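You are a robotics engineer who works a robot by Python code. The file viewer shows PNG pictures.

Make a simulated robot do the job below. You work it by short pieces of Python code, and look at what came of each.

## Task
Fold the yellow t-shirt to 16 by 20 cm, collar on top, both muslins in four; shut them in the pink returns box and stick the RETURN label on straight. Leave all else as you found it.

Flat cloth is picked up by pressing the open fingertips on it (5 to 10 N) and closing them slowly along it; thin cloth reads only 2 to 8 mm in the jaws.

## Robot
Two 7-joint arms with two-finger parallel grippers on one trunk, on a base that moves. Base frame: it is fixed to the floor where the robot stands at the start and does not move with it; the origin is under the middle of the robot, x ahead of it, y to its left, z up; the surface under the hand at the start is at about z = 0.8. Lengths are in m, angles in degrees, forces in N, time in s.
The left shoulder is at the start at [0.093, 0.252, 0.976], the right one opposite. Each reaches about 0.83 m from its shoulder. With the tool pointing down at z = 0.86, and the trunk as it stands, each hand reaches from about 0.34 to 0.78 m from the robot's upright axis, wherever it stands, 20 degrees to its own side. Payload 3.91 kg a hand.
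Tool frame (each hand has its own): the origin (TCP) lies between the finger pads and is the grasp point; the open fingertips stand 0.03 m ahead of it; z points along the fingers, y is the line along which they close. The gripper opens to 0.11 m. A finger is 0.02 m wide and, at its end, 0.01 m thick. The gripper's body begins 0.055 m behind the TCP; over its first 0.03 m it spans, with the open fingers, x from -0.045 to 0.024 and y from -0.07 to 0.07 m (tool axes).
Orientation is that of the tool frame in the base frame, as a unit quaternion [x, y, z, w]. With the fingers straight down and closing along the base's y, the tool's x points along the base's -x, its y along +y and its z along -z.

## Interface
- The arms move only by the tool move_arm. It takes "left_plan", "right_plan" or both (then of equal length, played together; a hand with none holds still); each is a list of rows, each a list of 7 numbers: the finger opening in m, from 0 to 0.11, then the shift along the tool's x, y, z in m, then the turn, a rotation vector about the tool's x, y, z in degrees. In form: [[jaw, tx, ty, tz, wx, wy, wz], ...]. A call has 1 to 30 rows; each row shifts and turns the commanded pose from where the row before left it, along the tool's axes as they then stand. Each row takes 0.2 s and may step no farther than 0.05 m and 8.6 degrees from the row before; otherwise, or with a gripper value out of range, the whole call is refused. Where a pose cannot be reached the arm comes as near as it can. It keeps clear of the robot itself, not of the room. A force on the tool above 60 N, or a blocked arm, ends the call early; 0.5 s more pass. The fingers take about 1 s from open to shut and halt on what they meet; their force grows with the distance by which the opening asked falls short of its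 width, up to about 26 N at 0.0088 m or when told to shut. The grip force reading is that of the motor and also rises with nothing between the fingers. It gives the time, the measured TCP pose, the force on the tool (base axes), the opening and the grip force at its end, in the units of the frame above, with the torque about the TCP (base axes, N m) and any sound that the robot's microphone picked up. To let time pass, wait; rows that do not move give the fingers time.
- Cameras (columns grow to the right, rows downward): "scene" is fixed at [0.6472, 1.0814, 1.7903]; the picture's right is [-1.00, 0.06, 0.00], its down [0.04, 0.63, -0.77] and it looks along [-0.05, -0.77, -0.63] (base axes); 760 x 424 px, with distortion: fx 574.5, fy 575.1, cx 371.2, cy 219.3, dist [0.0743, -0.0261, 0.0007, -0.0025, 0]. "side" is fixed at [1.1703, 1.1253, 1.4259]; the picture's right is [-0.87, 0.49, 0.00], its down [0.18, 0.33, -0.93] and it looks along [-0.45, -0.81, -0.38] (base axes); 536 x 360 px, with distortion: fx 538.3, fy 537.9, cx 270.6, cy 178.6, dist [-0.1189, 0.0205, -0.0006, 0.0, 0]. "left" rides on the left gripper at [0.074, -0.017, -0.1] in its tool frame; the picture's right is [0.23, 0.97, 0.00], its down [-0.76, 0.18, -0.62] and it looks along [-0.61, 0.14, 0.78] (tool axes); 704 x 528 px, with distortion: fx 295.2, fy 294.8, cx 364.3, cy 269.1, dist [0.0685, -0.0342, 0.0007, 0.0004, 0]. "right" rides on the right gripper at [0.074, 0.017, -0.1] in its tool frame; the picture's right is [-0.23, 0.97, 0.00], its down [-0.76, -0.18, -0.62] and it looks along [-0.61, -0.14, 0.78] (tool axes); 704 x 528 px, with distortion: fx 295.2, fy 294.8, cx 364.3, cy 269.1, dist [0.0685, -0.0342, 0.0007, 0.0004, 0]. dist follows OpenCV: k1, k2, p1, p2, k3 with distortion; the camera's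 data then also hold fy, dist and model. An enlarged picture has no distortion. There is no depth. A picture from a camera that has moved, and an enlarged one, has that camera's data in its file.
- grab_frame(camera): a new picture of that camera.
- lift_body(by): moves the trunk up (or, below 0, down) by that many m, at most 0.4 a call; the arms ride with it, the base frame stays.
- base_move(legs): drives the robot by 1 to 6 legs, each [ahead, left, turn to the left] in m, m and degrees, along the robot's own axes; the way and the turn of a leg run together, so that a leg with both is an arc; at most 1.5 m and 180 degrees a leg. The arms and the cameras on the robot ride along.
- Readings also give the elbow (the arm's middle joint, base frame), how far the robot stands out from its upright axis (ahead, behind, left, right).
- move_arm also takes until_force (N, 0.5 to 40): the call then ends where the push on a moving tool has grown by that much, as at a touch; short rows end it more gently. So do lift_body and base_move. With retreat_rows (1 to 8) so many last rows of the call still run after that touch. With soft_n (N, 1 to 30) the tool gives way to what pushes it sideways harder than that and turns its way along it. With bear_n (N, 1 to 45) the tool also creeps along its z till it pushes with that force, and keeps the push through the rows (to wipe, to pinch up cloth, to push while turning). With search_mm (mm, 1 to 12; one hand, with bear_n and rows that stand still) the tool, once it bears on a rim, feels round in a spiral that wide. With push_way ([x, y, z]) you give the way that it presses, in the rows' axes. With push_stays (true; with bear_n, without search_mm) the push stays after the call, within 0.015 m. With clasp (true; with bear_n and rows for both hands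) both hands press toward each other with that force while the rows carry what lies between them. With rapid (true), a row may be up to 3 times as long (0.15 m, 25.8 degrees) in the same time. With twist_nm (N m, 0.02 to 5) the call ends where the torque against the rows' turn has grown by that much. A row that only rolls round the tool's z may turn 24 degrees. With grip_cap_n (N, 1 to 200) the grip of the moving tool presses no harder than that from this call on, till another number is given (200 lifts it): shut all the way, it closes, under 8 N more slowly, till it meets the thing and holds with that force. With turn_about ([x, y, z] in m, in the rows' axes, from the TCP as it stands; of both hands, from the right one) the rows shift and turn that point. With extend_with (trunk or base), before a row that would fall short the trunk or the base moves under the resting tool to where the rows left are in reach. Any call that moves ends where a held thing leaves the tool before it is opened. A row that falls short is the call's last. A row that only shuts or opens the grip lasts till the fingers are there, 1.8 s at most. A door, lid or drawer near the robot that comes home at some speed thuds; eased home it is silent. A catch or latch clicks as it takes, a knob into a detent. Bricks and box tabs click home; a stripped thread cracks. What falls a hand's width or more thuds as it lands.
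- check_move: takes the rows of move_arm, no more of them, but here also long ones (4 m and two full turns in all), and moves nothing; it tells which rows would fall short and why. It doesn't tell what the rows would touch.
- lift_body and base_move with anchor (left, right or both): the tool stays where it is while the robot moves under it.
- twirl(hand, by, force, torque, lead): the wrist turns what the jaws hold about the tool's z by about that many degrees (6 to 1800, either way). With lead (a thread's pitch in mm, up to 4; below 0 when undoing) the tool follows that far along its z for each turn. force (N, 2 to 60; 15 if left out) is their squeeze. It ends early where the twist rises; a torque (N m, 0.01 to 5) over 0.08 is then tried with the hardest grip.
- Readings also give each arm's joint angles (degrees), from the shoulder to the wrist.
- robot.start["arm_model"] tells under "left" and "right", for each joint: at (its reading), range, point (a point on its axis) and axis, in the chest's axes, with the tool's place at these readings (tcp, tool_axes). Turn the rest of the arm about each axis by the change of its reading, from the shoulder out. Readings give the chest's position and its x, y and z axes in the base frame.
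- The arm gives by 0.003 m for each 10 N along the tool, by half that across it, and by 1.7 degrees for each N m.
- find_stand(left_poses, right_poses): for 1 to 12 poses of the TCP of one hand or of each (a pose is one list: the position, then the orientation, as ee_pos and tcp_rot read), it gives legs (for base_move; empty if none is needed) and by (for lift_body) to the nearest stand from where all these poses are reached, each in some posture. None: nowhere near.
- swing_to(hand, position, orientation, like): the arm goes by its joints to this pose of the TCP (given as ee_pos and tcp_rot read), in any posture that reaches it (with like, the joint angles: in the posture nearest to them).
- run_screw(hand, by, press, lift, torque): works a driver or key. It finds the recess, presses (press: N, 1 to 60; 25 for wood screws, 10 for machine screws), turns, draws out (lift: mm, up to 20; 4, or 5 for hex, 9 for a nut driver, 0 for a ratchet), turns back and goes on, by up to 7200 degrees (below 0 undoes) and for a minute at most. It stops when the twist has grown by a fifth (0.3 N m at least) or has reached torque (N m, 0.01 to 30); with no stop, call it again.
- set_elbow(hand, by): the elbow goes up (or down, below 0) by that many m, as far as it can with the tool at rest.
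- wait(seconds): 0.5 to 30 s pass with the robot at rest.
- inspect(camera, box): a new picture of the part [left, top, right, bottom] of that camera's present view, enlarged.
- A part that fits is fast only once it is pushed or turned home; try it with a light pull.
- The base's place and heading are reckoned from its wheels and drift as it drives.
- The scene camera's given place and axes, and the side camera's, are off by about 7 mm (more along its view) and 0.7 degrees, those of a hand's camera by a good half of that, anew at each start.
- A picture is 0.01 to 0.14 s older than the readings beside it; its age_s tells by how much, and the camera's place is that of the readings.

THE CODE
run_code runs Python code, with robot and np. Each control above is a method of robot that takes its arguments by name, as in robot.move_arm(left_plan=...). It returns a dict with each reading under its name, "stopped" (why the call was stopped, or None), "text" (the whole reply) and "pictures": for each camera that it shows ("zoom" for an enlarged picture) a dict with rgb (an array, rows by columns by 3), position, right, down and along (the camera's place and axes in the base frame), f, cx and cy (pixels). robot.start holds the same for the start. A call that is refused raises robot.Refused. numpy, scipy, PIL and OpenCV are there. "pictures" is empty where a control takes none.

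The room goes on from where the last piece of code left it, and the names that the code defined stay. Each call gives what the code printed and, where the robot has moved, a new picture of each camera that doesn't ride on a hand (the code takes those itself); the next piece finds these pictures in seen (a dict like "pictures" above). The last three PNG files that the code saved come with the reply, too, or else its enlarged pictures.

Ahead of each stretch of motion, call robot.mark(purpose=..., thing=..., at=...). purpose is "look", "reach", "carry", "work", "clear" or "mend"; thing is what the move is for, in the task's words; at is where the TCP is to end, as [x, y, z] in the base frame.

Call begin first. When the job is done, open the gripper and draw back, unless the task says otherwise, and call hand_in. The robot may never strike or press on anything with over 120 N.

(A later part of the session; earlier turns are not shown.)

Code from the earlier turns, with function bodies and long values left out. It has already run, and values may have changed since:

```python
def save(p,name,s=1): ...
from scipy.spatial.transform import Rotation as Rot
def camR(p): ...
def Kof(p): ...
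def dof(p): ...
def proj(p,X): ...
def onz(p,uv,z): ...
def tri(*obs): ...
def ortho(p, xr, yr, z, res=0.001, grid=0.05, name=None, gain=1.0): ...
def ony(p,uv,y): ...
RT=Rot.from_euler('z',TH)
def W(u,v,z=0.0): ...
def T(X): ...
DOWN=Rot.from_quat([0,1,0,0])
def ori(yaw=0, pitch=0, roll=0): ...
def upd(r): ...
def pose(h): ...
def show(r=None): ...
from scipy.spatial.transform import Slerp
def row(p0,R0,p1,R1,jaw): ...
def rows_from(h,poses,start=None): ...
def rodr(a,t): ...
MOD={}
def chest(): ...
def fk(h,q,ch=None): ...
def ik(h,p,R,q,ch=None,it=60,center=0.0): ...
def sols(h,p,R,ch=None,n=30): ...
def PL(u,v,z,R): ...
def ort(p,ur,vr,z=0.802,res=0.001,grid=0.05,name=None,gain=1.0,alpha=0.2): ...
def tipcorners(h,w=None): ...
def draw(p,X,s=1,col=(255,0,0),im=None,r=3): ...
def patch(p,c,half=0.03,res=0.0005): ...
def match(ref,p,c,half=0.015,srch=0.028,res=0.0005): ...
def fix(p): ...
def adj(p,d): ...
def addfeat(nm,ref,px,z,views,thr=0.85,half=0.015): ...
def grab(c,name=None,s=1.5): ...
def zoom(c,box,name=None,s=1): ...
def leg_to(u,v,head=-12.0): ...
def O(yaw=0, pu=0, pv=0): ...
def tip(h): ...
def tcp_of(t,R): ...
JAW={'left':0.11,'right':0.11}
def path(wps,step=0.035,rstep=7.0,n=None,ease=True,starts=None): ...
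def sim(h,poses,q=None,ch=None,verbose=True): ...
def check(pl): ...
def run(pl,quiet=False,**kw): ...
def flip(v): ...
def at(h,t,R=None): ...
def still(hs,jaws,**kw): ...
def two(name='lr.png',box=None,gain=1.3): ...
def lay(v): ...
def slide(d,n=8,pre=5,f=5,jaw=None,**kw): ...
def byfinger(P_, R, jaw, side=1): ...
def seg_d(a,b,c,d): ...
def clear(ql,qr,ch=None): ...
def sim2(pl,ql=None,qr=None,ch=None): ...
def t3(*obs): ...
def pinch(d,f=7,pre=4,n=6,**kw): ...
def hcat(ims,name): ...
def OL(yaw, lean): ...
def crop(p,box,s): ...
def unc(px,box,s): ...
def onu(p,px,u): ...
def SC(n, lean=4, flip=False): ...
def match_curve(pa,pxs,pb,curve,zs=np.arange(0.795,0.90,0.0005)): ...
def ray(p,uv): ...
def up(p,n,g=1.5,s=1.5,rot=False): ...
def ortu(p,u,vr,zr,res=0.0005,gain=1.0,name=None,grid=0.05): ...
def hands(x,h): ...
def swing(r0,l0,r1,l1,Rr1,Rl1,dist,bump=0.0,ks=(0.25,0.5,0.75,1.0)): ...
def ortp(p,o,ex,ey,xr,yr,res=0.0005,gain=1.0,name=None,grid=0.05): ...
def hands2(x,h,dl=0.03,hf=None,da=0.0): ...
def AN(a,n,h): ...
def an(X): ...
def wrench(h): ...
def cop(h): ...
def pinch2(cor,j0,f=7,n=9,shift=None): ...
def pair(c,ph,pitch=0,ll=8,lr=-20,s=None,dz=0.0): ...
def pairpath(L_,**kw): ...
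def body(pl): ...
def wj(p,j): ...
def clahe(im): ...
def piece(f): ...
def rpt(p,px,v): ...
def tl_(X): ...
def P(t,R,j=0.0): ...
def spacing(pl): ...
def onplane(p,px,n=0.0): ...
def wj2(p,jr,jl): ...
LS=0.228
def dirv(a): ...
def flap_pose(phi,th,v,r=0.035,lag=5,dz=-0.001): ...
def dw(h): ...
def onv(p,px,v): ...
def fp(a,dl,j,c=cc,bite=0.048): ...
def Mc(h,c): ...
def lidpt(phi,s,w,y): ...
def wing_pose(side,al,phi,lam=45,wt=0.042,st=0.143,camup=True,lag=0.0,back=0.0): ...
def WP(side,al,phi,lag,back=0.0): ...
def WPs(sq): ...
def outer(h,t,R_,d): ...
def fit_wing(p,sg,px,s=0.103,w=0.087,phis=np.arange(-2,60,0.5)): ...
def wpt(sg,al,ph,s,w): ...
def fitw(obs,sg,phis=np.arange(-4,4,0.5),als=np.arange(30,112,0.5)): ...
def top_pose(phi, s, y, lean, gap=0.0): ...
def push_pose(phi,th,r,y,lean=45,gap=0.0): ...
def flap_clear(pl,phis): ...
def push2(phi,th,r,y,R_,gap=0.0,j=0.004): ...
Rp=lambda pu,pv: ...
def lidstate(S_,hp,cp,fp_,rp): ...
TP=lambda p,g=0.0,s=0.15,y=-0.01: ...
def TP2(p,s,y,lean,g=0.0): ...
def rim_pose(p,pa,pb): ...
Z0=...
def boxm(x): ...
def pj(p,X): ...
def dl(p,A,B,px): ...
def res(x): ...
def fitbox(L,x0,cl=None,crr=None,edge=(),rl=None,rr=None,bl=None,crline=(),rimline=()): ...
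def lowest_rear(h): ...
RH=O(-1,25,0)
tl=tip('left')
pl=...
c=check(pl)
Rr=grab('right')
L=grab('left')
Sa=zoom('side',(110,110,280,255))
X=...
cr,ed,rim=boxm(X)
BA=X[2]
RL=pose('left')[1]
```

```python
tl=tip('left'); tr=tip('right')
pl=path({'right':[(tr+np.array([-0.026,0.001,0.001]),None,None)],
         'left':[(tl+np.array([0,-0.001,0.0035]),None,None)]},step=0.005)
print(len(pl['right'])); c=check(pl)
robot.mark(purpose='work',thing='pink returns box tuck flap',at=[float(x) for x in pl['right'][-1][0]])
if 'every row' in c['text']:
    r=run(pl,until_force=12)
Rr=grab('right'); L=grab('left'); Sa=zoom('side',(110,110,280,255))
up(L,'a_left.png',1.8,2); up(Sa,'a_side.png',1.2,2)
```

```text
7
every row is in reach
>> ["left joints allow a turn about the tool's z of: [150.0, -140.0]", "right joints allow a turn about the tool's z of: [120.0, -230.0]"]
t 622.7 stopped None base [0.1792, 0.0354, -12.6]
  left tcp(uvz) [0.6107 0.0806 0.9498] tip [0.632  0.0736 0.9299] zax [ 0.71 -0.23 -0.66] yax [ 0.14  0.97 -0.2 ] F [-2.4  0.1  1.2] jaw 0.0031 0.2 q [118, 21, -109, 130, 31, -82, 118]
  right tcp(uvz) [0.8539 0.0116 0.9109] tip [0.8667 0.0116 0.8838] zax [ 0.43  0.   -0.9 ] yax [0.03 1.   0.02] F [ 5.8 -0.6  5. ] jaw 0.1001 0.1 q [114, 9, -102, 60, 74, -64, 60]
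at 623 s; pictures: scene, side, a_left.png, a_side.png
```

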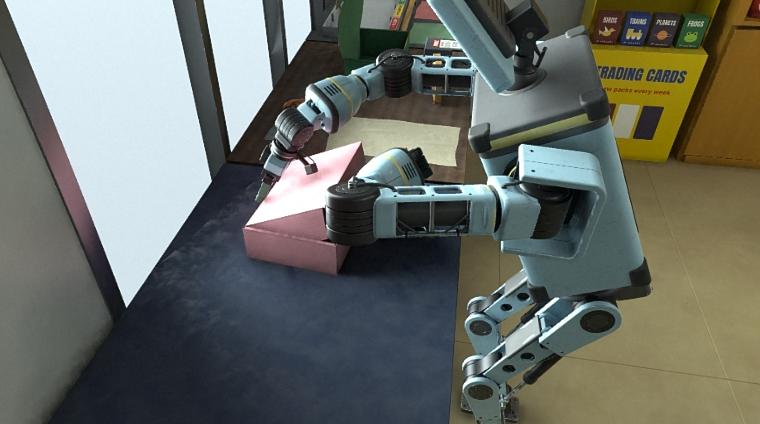

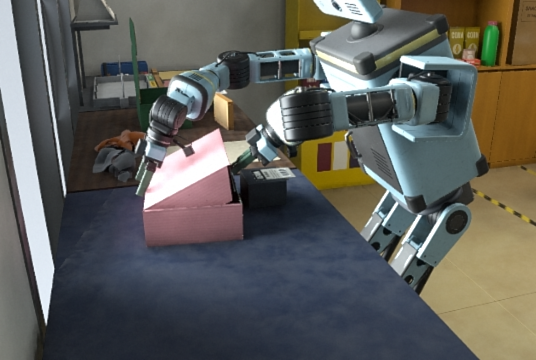

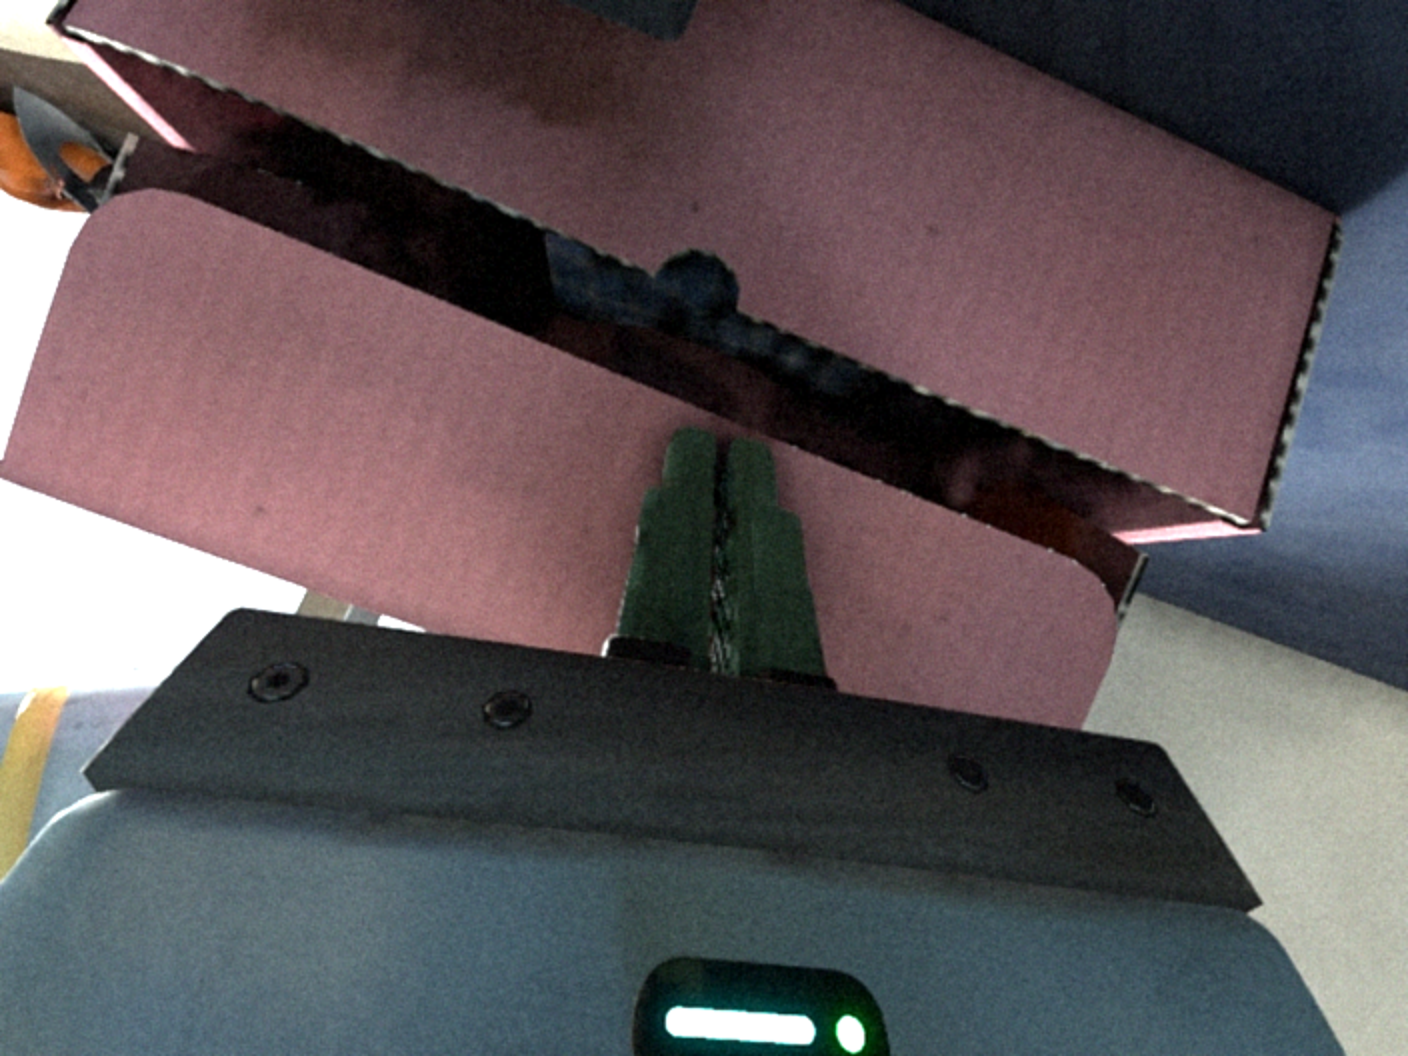

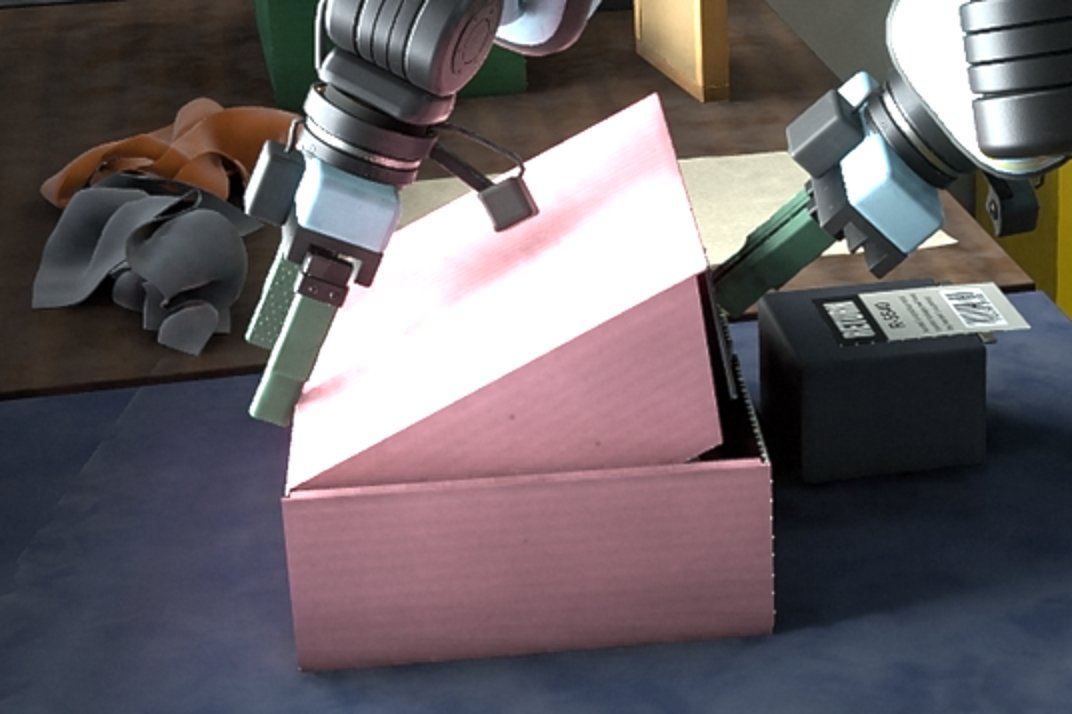

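```python
lidstate(Sa,(284,497),(708,268),(734,398),(768,461))
X=fitbox(L,[0.852,0.03,-5,64,103,0.08],edge=((190,196),(640,384),(1050,549)),rl=(1266,527),rr=(47,20),bl=(1340,218),crline=((0,478),(300,585),(420,628)))
cr,ed,rim=boxm(X); print('crease',cr(0.02).round(4),'edge',ed(0.02).round(4),'rim',rim(0.02).round(4))
BO=np.array([X[0],X[1],0.8945]); BA=X[2]; RB=Rot.from_euler('z',BA,degrees=True)
RL=pose('left')[1]
for r_ in(0.055,0.06,0.065): print(r_,push2(X[3],X[4],r_,0.022,RL)[0].round(4))
print(tip('left').round(4))
for ph_ in(66,68,70,72,74,76): print(ph_,push2(ph_,X[4],0.06,0.022,RL)[0].round(4),'edge in box',(LS*dirv(ph_)+0.08*dirv(ph_+X[4])).round(4))
```

```text
hinge [0.8658 0.19   0.898 ] crease [0.6578 0.19   0.991 ] flap end [0.6457 0.186  0.9197] rim [0.6321 0.198  0.8889] phi 65.9 theta 104.5
hinge u,v, yaw, phi, theta, fl [ 8.52300e-01  2.91000e-02 -5.93630e+00  6.37588e+01  9.88017e+01
  8.00000e-02] [-0.2  0.4 -0.2  0.1 -0.4  0.3 -2.1 -0.3 -0.3  0.3  2.5  0.7  0.1]
crease [0.651  0.0702 0.9953] edge [0.6271 0.0727 0.919 ] rim [0.6246 0.0729 0.893 ]
0.055 [0.6265 0.074  0.9395]
0.06 [0.625  0.0742 0.9347]
0.065 [0.6235 0.0743 0.9299]
[0.632  0.0736 0.9299]
66 [0.6234 0.0743 0.9259] edge in box [-0.2293  0.      0.0155]
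68 [0.6223 0.0745 0.918 ] edge in box [-0.2297  0.      0.0075]
70 [0.6215 0.0745 0.9101] edge in box [-0.2298  0.     -0.0005]
72 [0.621  0.0746 0.9022] edge in box [-0.2296  0.     -0.0085]
74 [0.6207 0.0746 0.8942] edge in box [-0.2292  0.     -0.0165]
76 [0.6208 0.0746 0.8862] edge in box [-0.2285  0.     -0.0245]
at 623 s; pictures: none, as the robot has not moved
```

```python
tl=tip('left'); Z0['left']=wrench('left')
pl=path({'left':[(tl+np.array([0.0015,0,-0.003]),None,None),(tl+np.array([0.0,0,-0.016]),None,None)]},step=0.004)
print(len(pl['left']))
robot.mark(purpose='work',thing='pink returns box tuck flap',at=[float(x) for x in pl['left'][-1][0]])
r=run(pl,until_force=9); dw('left')
L=grab('left'); Sa=zoom('side',(110,110,280,255))
up(L,'a_left.png',1.8,2); up(Sa,'a_side.png',1.2,2)
```

```text
6
>> ["left joints allow a turn about the tool's z of: [140.0, -140.0]"]
t 624.4 stopped None base [0.1792, 0.0354, -12.6]
  left tcp(uvz) [0.6107 0.0803 0.9343] tip [0.6321 0.0733 0.9145] zax [ 0.71 -0.23 -0.66] yax [ 0.14  0.97 -0.2 ] F [-1.8  0.2  1.3] jaw 0.0031 0.1 q [116, 20, -110, 129, 28, -82, 118]
  right tcp(uvz) [0.8535 0.0117 0.9109] tip [0.8663 0.0118 0.8837] zax [ 0.42  0.   -0.91] yax [0.03 1.   0.02] F [ 5.  -0.8  5.2] jaw 0.1001 0.1 q [114, 9, -102, 60, 74, -64, 60]
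left dF [0.59 0.12 0.1 ] dM [-0.01   0.049 -0.02 ]
at 624 s; pictures: scene, side, a_left.png, a_side.png
```

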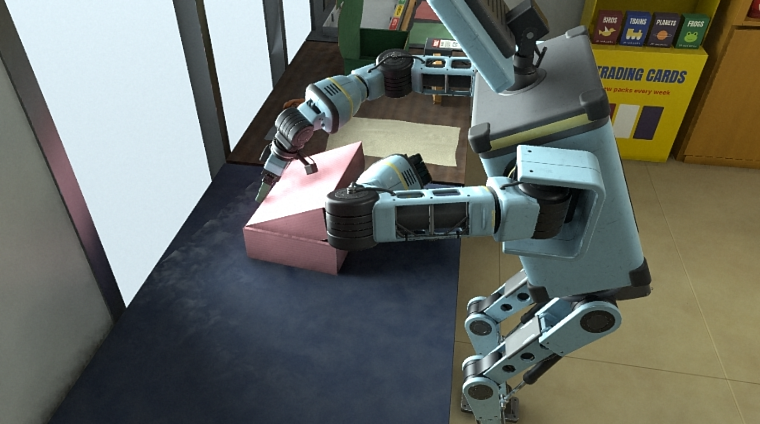

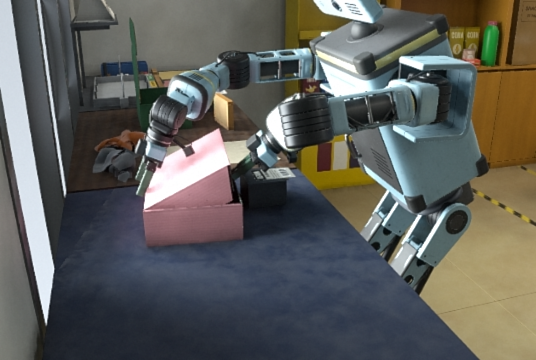

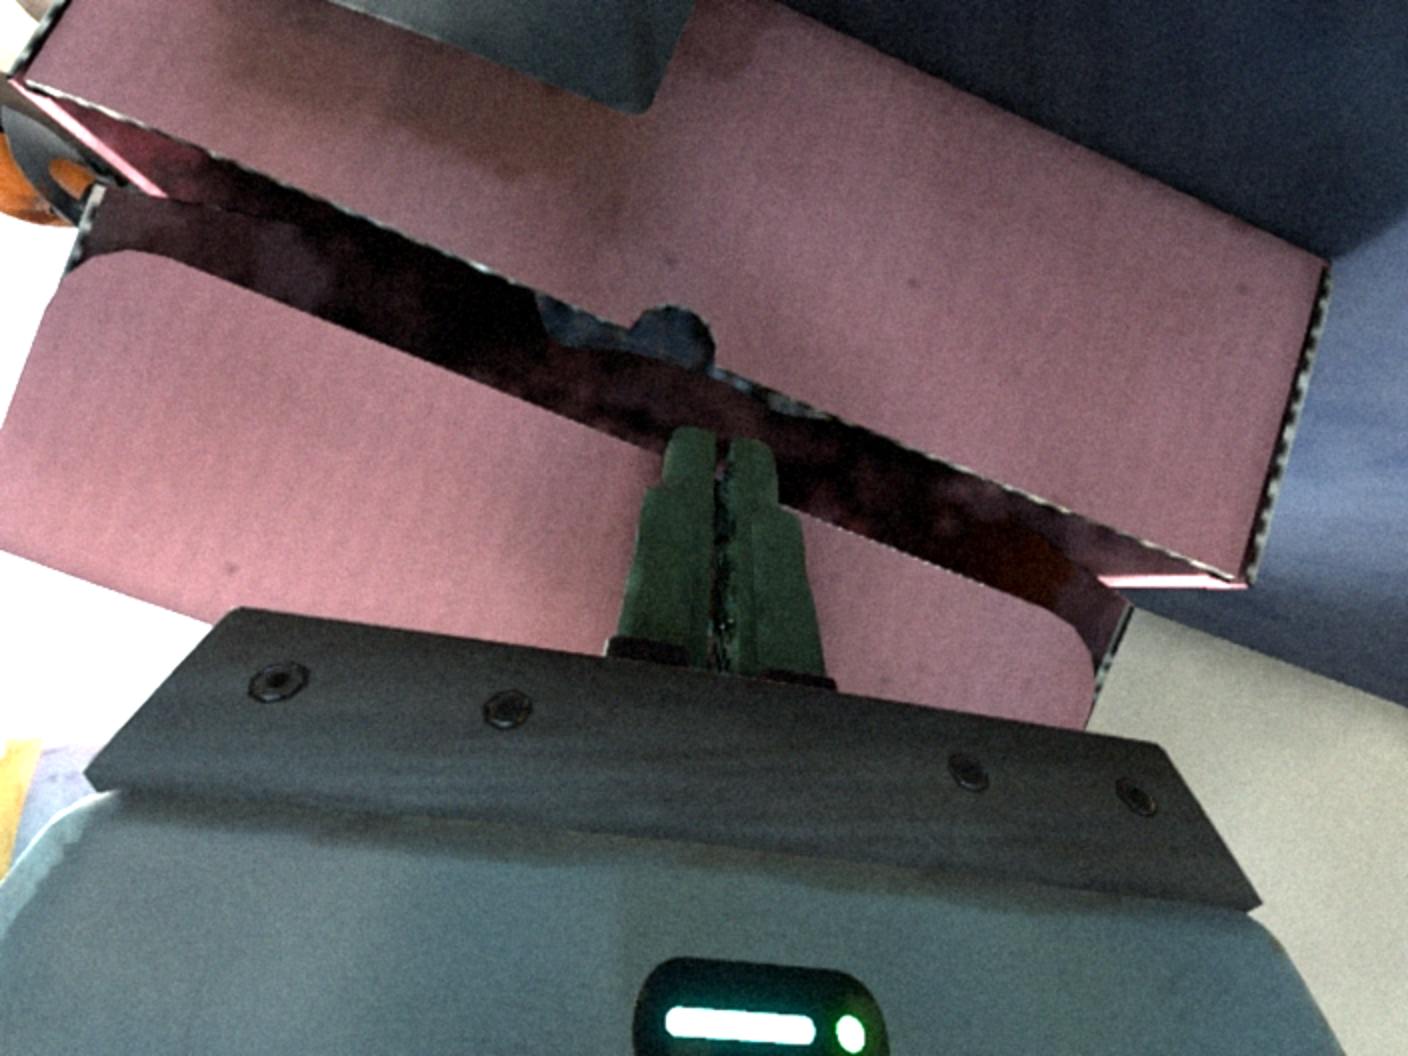

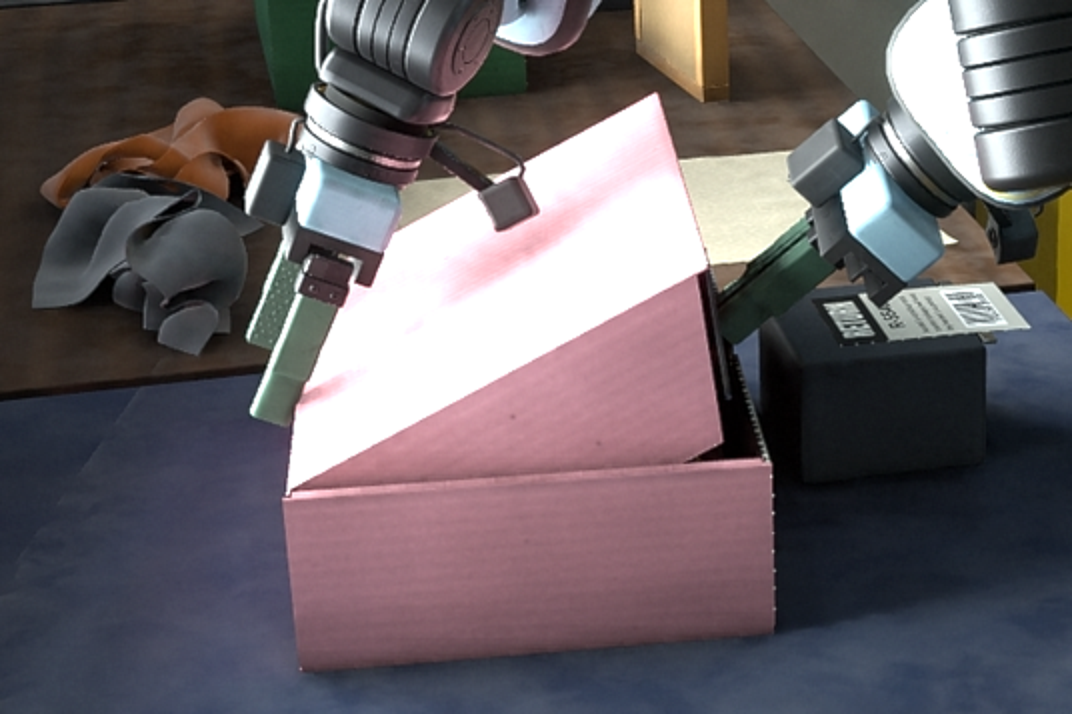

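```python
Rr=grab('right'); up(Rr,'a_right.png',1.0,2)
Z=zoom('right',(420,140,580,260)); up(Z,'a_z.png',1.3,1)
p,R_=pose('right'); print(Rr['position'],T(p))
```

```text
[ 0.73840039 -0.12537178  0.96973912] [0.85351633 0.01171196 0.9109    ]
at 624 s; pictures: a_right.png, a_z.png
```

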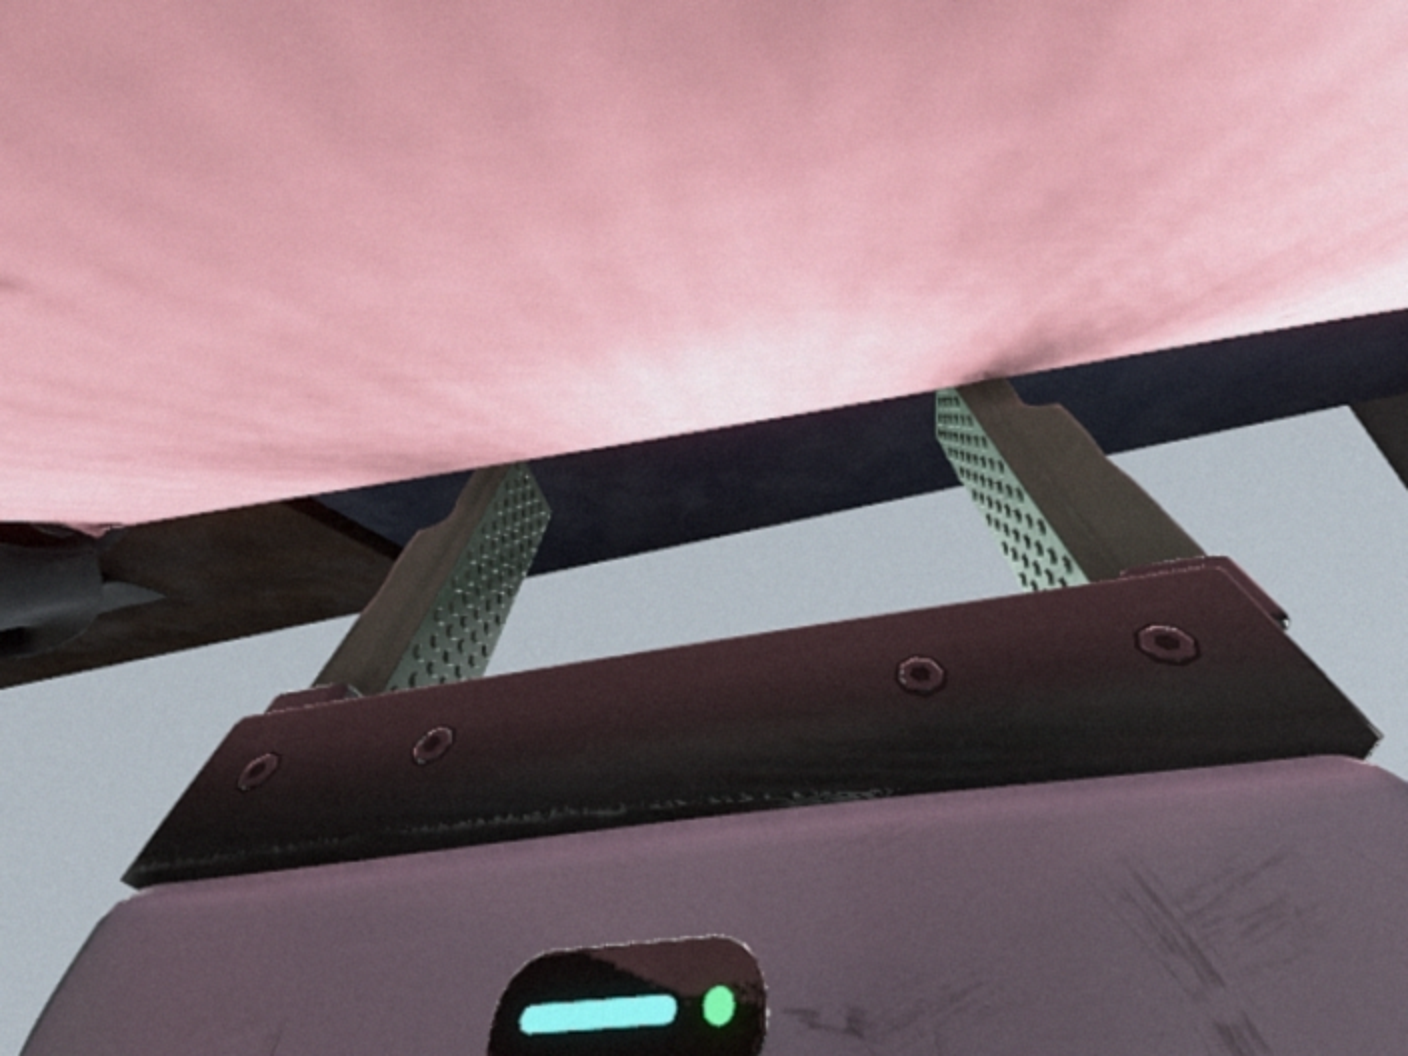

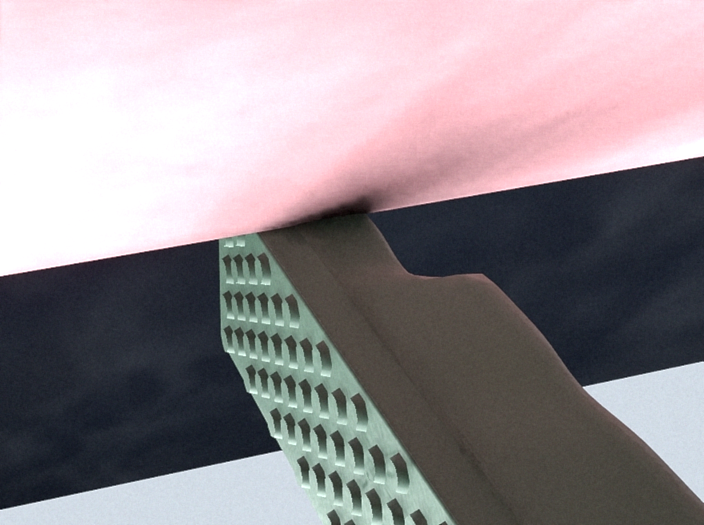

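```python
def on_tool(p_,h,px,axis,val):
    P0,R0=pose(h); d=ray(p_,px); d=d[1] if isinstance(d,tuple) else d
    o=R0.inv().apply(np.array(p_['position'])-P0); d=R0.inv().apply(np.ravel(d)); t=(val-o[axis])/d[axis]; return o+t*d
for px in((955,386),(937,362),(938,436),(550,512),(519,452),(524,461)):
    print(px,'x=.01',on_tool(Rr,'right',np.array(px)/2,0,0.01).round(4),'y=.05',on_tool(Rr,'right',np.array(px)/2,1,0.05*np.sign(px[0]-700)).round(4))
```

```text
(955, 386) x=.01 [0.01   0.0501 0.0155] y=.05 [0.0101 0.05   0.0153]
(937, 362) x=.01 [0.01   0.0498 0.0278] y=.05 [0.0097 0.05   0.0285]
(938, 436) x=.01 [ 0.01    0.0422 -0.0017] y=.05 [-0.0089  0.05    0.0281]
(550, 512) x=.01 [ 0.01   -0.0339 -0.0014] y=.05 [-0.0092 -0.05    0.0292]
(519, 452) x=.01 [ 0.01   -0.0492  0.028 ] y=.05 [ 0.0093 -0.05    0.0296]
(524, 461) x=.01 [ 0.01   -0.0464  0.0228] y=.05 [ 0.0066 -0.05    0.0297]
at 624 s; pictures: none, as the robot has not moved
```

```python
p,R0=pose('right'); C=T(p+R0.apply([0.0098,0.055,0.0153])); print('contact',C.round(4))
Eoff=np.array([0.0095,0.055,-0.001])
def tip_for(E,R_): return np.array(E)-T(R_.apply(Eoff))
zax=T(R0.apply([0,0,1])); sl=RB.apply(dirv(65.0)); nrm=-RB.apply(dirv(155.0)); print(sl.round(2),nrm.round(2))
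R1=O(-1,22,0); R2=O(-1,16,0)
w=[(tip_for(C+0.003*zax,R0),R0,None),(tip_for(C+0.005*sl,R0),R0,None),(tip_for(C+0.025*sl+0.001*nrm,R1),R1,None),(tip_for(C+0.06*sl+0.0015*nrm,R2),R2,None)]
for a in w: print(a[0].round(4))
tl=tip('left')
wl=[(tl+np.array([0,0,z]),None,None) for z in(0,0.001,0.003,0.007)]
pl=path({'right':w,'left':wl},step=0.005); print(len(pl['right'])); c=check(pl)
robot.mark(purpose='work',thing='pink returns box lid',at=[float(x) for x in pl['right'][-1][0]])
if 'every row' in c['text']: r=run(pl,until_force=14)
L=grab('left'); Sa=zoom('side',(110,110,280,255))
up(L,'a_left.png',1.8,2); up(Sa,'a_side.png',1.2,2)
```

```text
contact [0.8528 0.067  0.8938]
[-0.9   0.09  0.42] [ 0.42 -0.04  0.91]
[0.8614 0.0118 0.8933]
[0.8557 0.0122 0.8981]
[0.8389 0.0142 0.9075]
[0.8078 0.0174 0.9219]
16
every row is in reach
>> ["left joints allow a turn about the tool's z of: [150.0, -140.0]", "right joints allow a turn about the tool's z of: [110.0, -230.0]"]
t 628.0 stopped None base [0.1792, 0.0354, -12.6]
  left tcp(uvz) [0.6113 0.0805 0.9401] tip [0.6327 0.0734 0.9202] zax [ 0.71 -0.24 -0.66] yax [ 0.14  0.97 -0.2 ] F [-2.  -0.9 -0.9] jaw 0.0034 0.1 q [116, 21, -109, 129, 30, -82, 118]
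  right tcp(uvz) [0.7997 0.0175 0.9532] tip [0.8083 0.0176 0.9245] zax [ 0.29  0.01 -0.96] yax [0.02 1.   0.01] F [ 5.3 -0.6  8.7] jaw 0.1001 0.0 q [119, 12, -100, 71, 82, -74, 62]
at 628 s; pictures: scene, side, a_left.png, a_side.png
```

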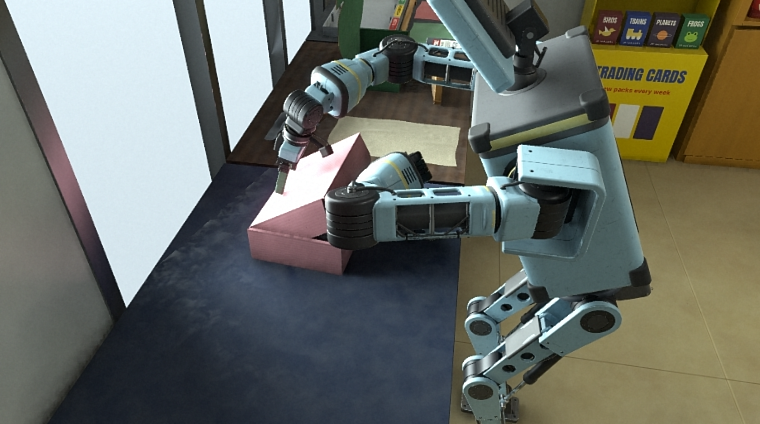

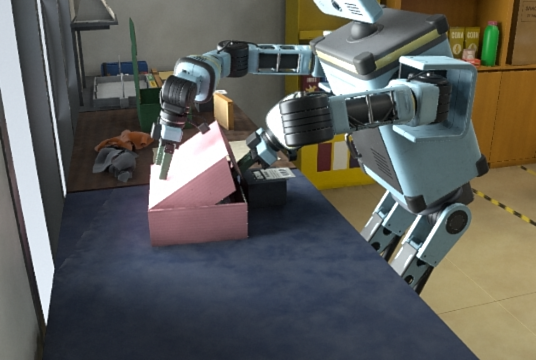

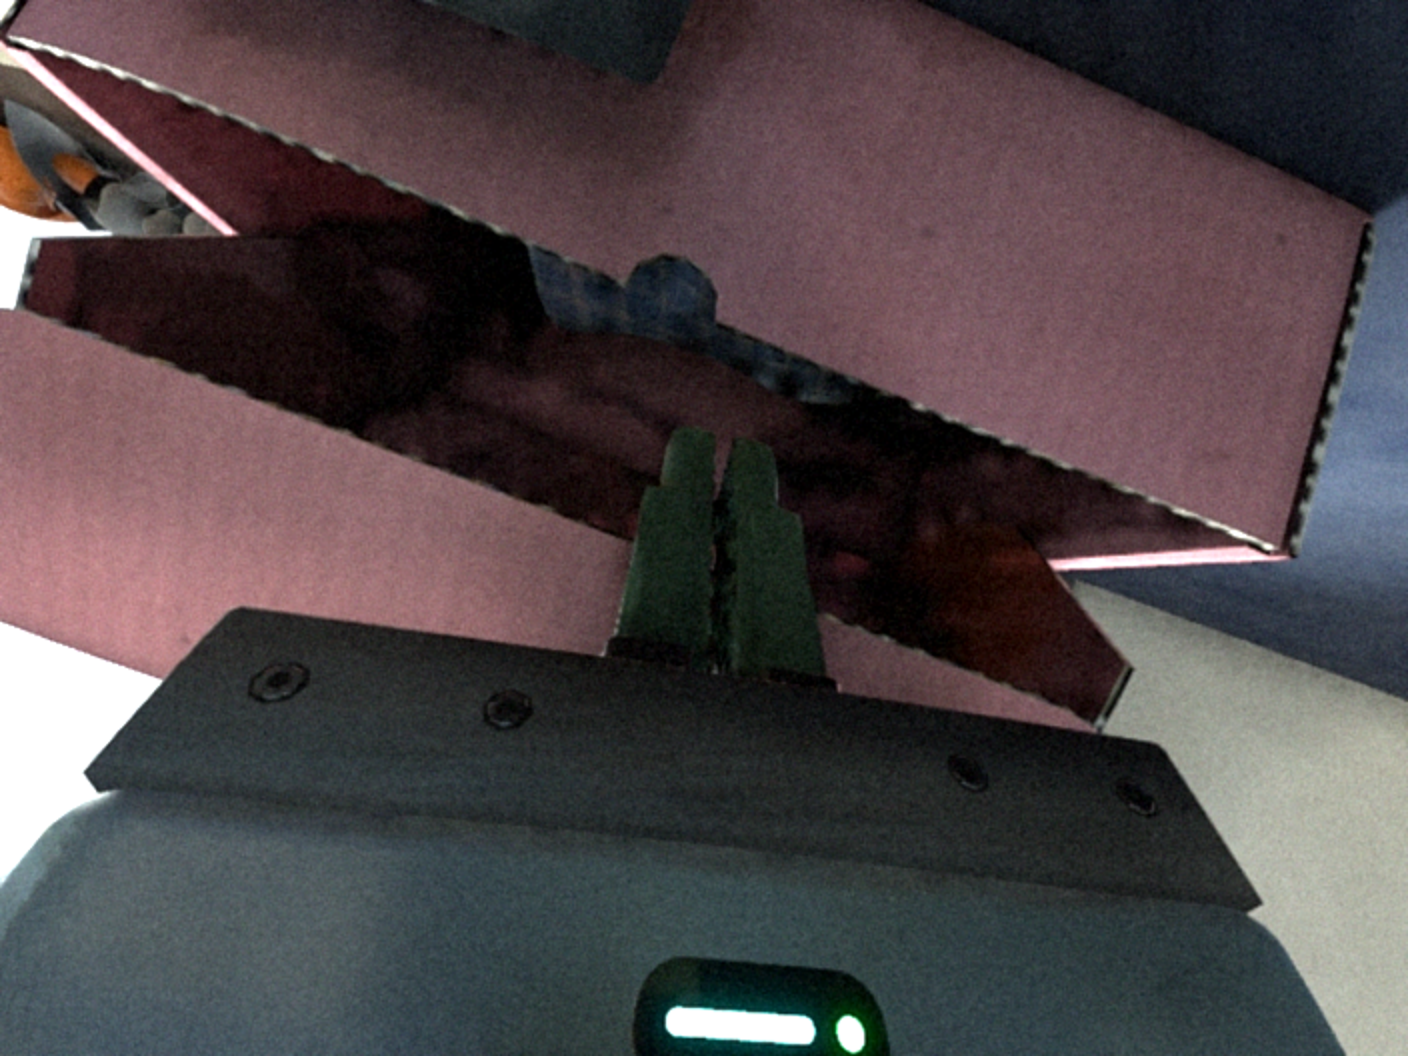

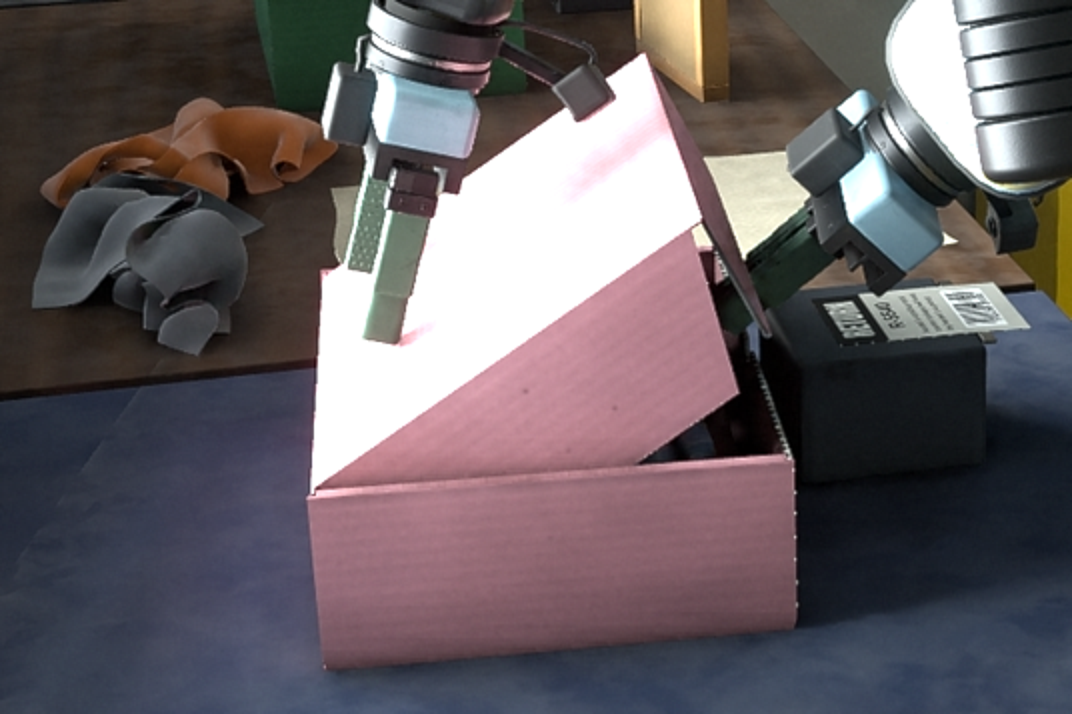

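```python
lidstate(Sa,(309,495),(702,222),(768,335),(792,457))
X=fitbox(L,[0.84,0.03,-5,58,100,0.08],edge=((60,322),(560,517),(1000,680)),rl=(1296,556),rr=(-8,33),bl=(1372,222),crline=((0,622),(160,679)))
cr,ed,rim=boxm(X); print('crease',cr(0.022).round(4),'edge',ed(0.022).round(4),'rim',rim(0.022).round(4))
p,R0=pose('left'); print('left U',T(p+R0.apply([-0.0095,0,0.029])).round(4),'edge in tool',R0.inv().apply(W(*ed(0.022))-p).round(4))
p,R0=pose('right'); print('right E',T(p+R0.apply([0.0095,0.055,0.029])).round(4),T(p+R0.apply([0.0095,-0.055,0.029])).round(4))
F,M=wrench('right'); print(T(F),T(M))
```

```text
hinge [0.8542 0.19   0.8975] crease [0.66   0.19   1.0147] flap end [0.6278 0.186  0.9512] rim [0.6198 0.198  0.8895] phi 58.9 theta 94.2
hinge u,v, yaw, phi, theta, fl [ 8.42500e-01  3.04000e-02 -5.47680e+00  5.70549e+01  9.79359e+01
  8.00000e-02] [-0.6  1.7 -1.1  0.1 -0.1 -2.3 -0.   0.2 -0.2  2.5  0.1  0. ]
crease [0.6541 0.0705 1.0185] edge [0.6204 0.0738 0.946 ] rim [0.6146 0.0743 0.893 ]
left U [0.6385 0.0741 0.9278] edge in tool [-0.0102 -0.0064  0.0041]
right E [0.7999 0.0728 0.9233] [ 0.7979 -0.0372  0.9221]
[ 5.34200264 -0.6025013   8.7       ] [ 0.42575313 -0.17531193 -0.29      ]
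at 628 s; pictures: none, as the robot has not moved
```

```python
BO=np.array([X[0],X[1],0.8945]); BA=X[2]; RB=Rot.from_euler('z',BA,degrees=True)
def RBX(lean,roll=0): return RT*RB*Rot.from_rotvec([0,-np.radians(lean),0])*DOWN*Rot.from_euler('x',roll,degrees=True)
pL,RL0=pose('left'); Pv=T(pL+RL0.apply([-0.0102,0,0.004])); print('pivot',Pv.round(4))
RLn=RBX(21,8); print(T(RLn.apply([0,0,1])).round(2),T(RLn.apply([0,1,0])).round(2))
sl_=Slerp([0,1],Rot.concatenate([RL0,RLn]))
def lt(R_): return Pv-T(R_.apply([-0.0102,0,0.004-0.03]))
wl=[(lt(sl_(f)),sl_(f),None) for f in(0.33,0.66,1,1,1)]
pR,RR0=pose('right'); E0=T(pR+RR0.apply([0.0095,0.055,0.029])); sl=RB.apply(dirv(57.4)); nrm=-RB.apply(dirv(147.4))
R1=O(-1,11,0); R2=O(-1,6,0)
wr=[(tip_for(E0,RR0),RR0,None),(tip_for(E0+0.001*nrm,RR0),RR0,None),(tip_for(E0+0.0045*nrm,RR0),RR0,None),(tip_for(E0+0.005*nrm+0.02*sl,R1),R1,None),(tip_for(E0+0.005*nrm+0.045*sl,R2),R2,None)]
pl=path({'left':wl,'right':wr},step=0.008,rstep=4.0); print(len(pl['left'])); A,B=sim2(pl); c=check(pl)
print(MOD['left']['lim'].T, MOD['right']['lim'].T)
p,R_,_=pl['left'][-1]; print('U',(RB.inv().apply(T(p+R_.apply([-0.0095,0,0.029]))-BO)).round(4),'body',[RB.inv().apply(T(p+R_.apply([-0.045,y,-0.055]))-BO).round(3) for y in(-0.07,0.07)],'grey',T(p+R_.apply([-0.05,0,-0.075])).round(3))
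p,R_,_=pl['right'][-1]; print('right cam',T(p+R_.apply([0.095,0.017,-0.11])).round(3))
```

```text
pivot [0.6212 0.08   0.9448]
[ 0.34 -0.17 -0.92] [ 0.14  0.98 -0.13]
14
left maxerr 0.0000 at 8 min margin 15 at 0 qmin [ 107.   23. -103.  118.   30.  -84.   90.] qmax [111.  24. -91. 129.  64. -81. 112.] elbow zmin 1.11
right maxerr 0.0000 at 11 min margin 27 at 13 qmin [112.  11. -96.  68.  73. -88.  58.] qmax [117.  13. -88.  71.  86. -76.  61.] elbow zmin 1.14
clear min 0.057 at 13 of 14
every row is in reach
[[ -66.  -23. -147.    2. -164. -115. -172.]
 [ 170.  147.  147.  144.  164.  115.  172.]] [[ -66.  -23. -147.    2. -164. -115. -172.]
 [ 170.  147.  147.  144.  164.  115.  172.]]
U [-0.2168  0.0248  0.027 ] body [array([-0.217, -0.033,  0.126]), array([-0.21 ,  0.106,  0.108])] grey [0.631 0.09  1.032]
right cam [0.665 0.04  1.081]
at 628 s; pictures: scene, side
```

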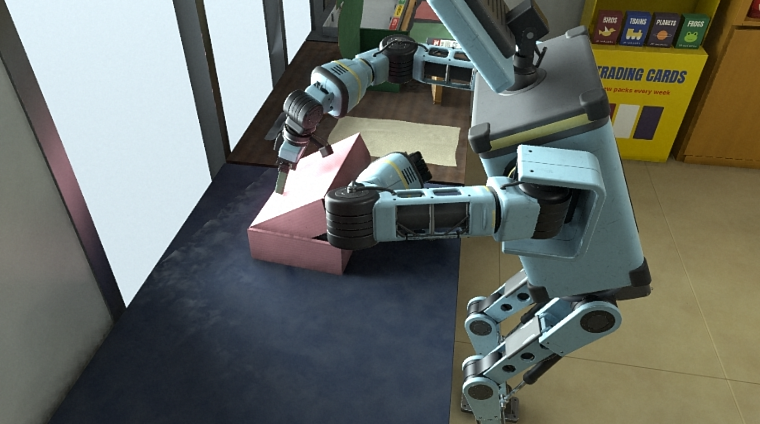

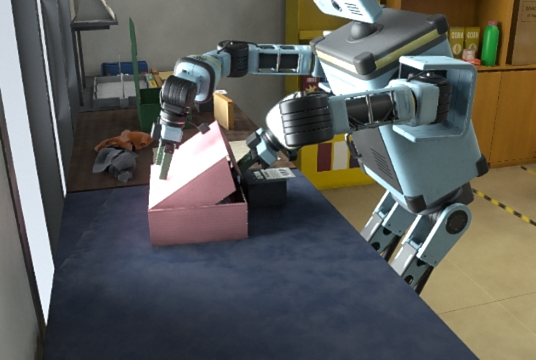

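```python
robot.mark(purpose='work',thing='pink returns box lid and tuck flap',at=[float(x) for x in pl['right'][-1][0]])
r=run(pl)
L=grab('left'); Sa=zoom('side',(110,100,280,255))
up(L,'a_left.png',1.8,2); up(Sa,'a_side.png',1.2,2)
```

```text
>> ["left joints allow a turn about the tool's z of: [280.0, -110.0]", "right joints allow a turn about the tool's z of: [110.0, -220.0]"]
t 631.1 stopped None base [0.1792, 0.0354, -12.6]
  left tcp(uvz) [0.6102 0.0808 0.9467] tip [0.6206 0.0756 0.919 ] zax [ 0.35 -0.18 -0.92] yax [ 0.15  0.98 -0.13] F [-1.8  0.   0.6] jaw 0.0031 0.4 q [121, 22, -102, 118, 68, -72, 95]
  right tcp(uvz) [0.769  0.0213 0.9777] tip [0.7715 0.0209 0.9478] zax [ 0.08 -0.02 -1.  ] yax [ 0.01  1.   -0.01] F [ 1.6 -0.7  1.3] jaw 0.0998 0.1 q [120, 10, -98, 67, 93, -84, 57]
at 631 s; pictures: scene, side, a_left.png, a_side.png
```

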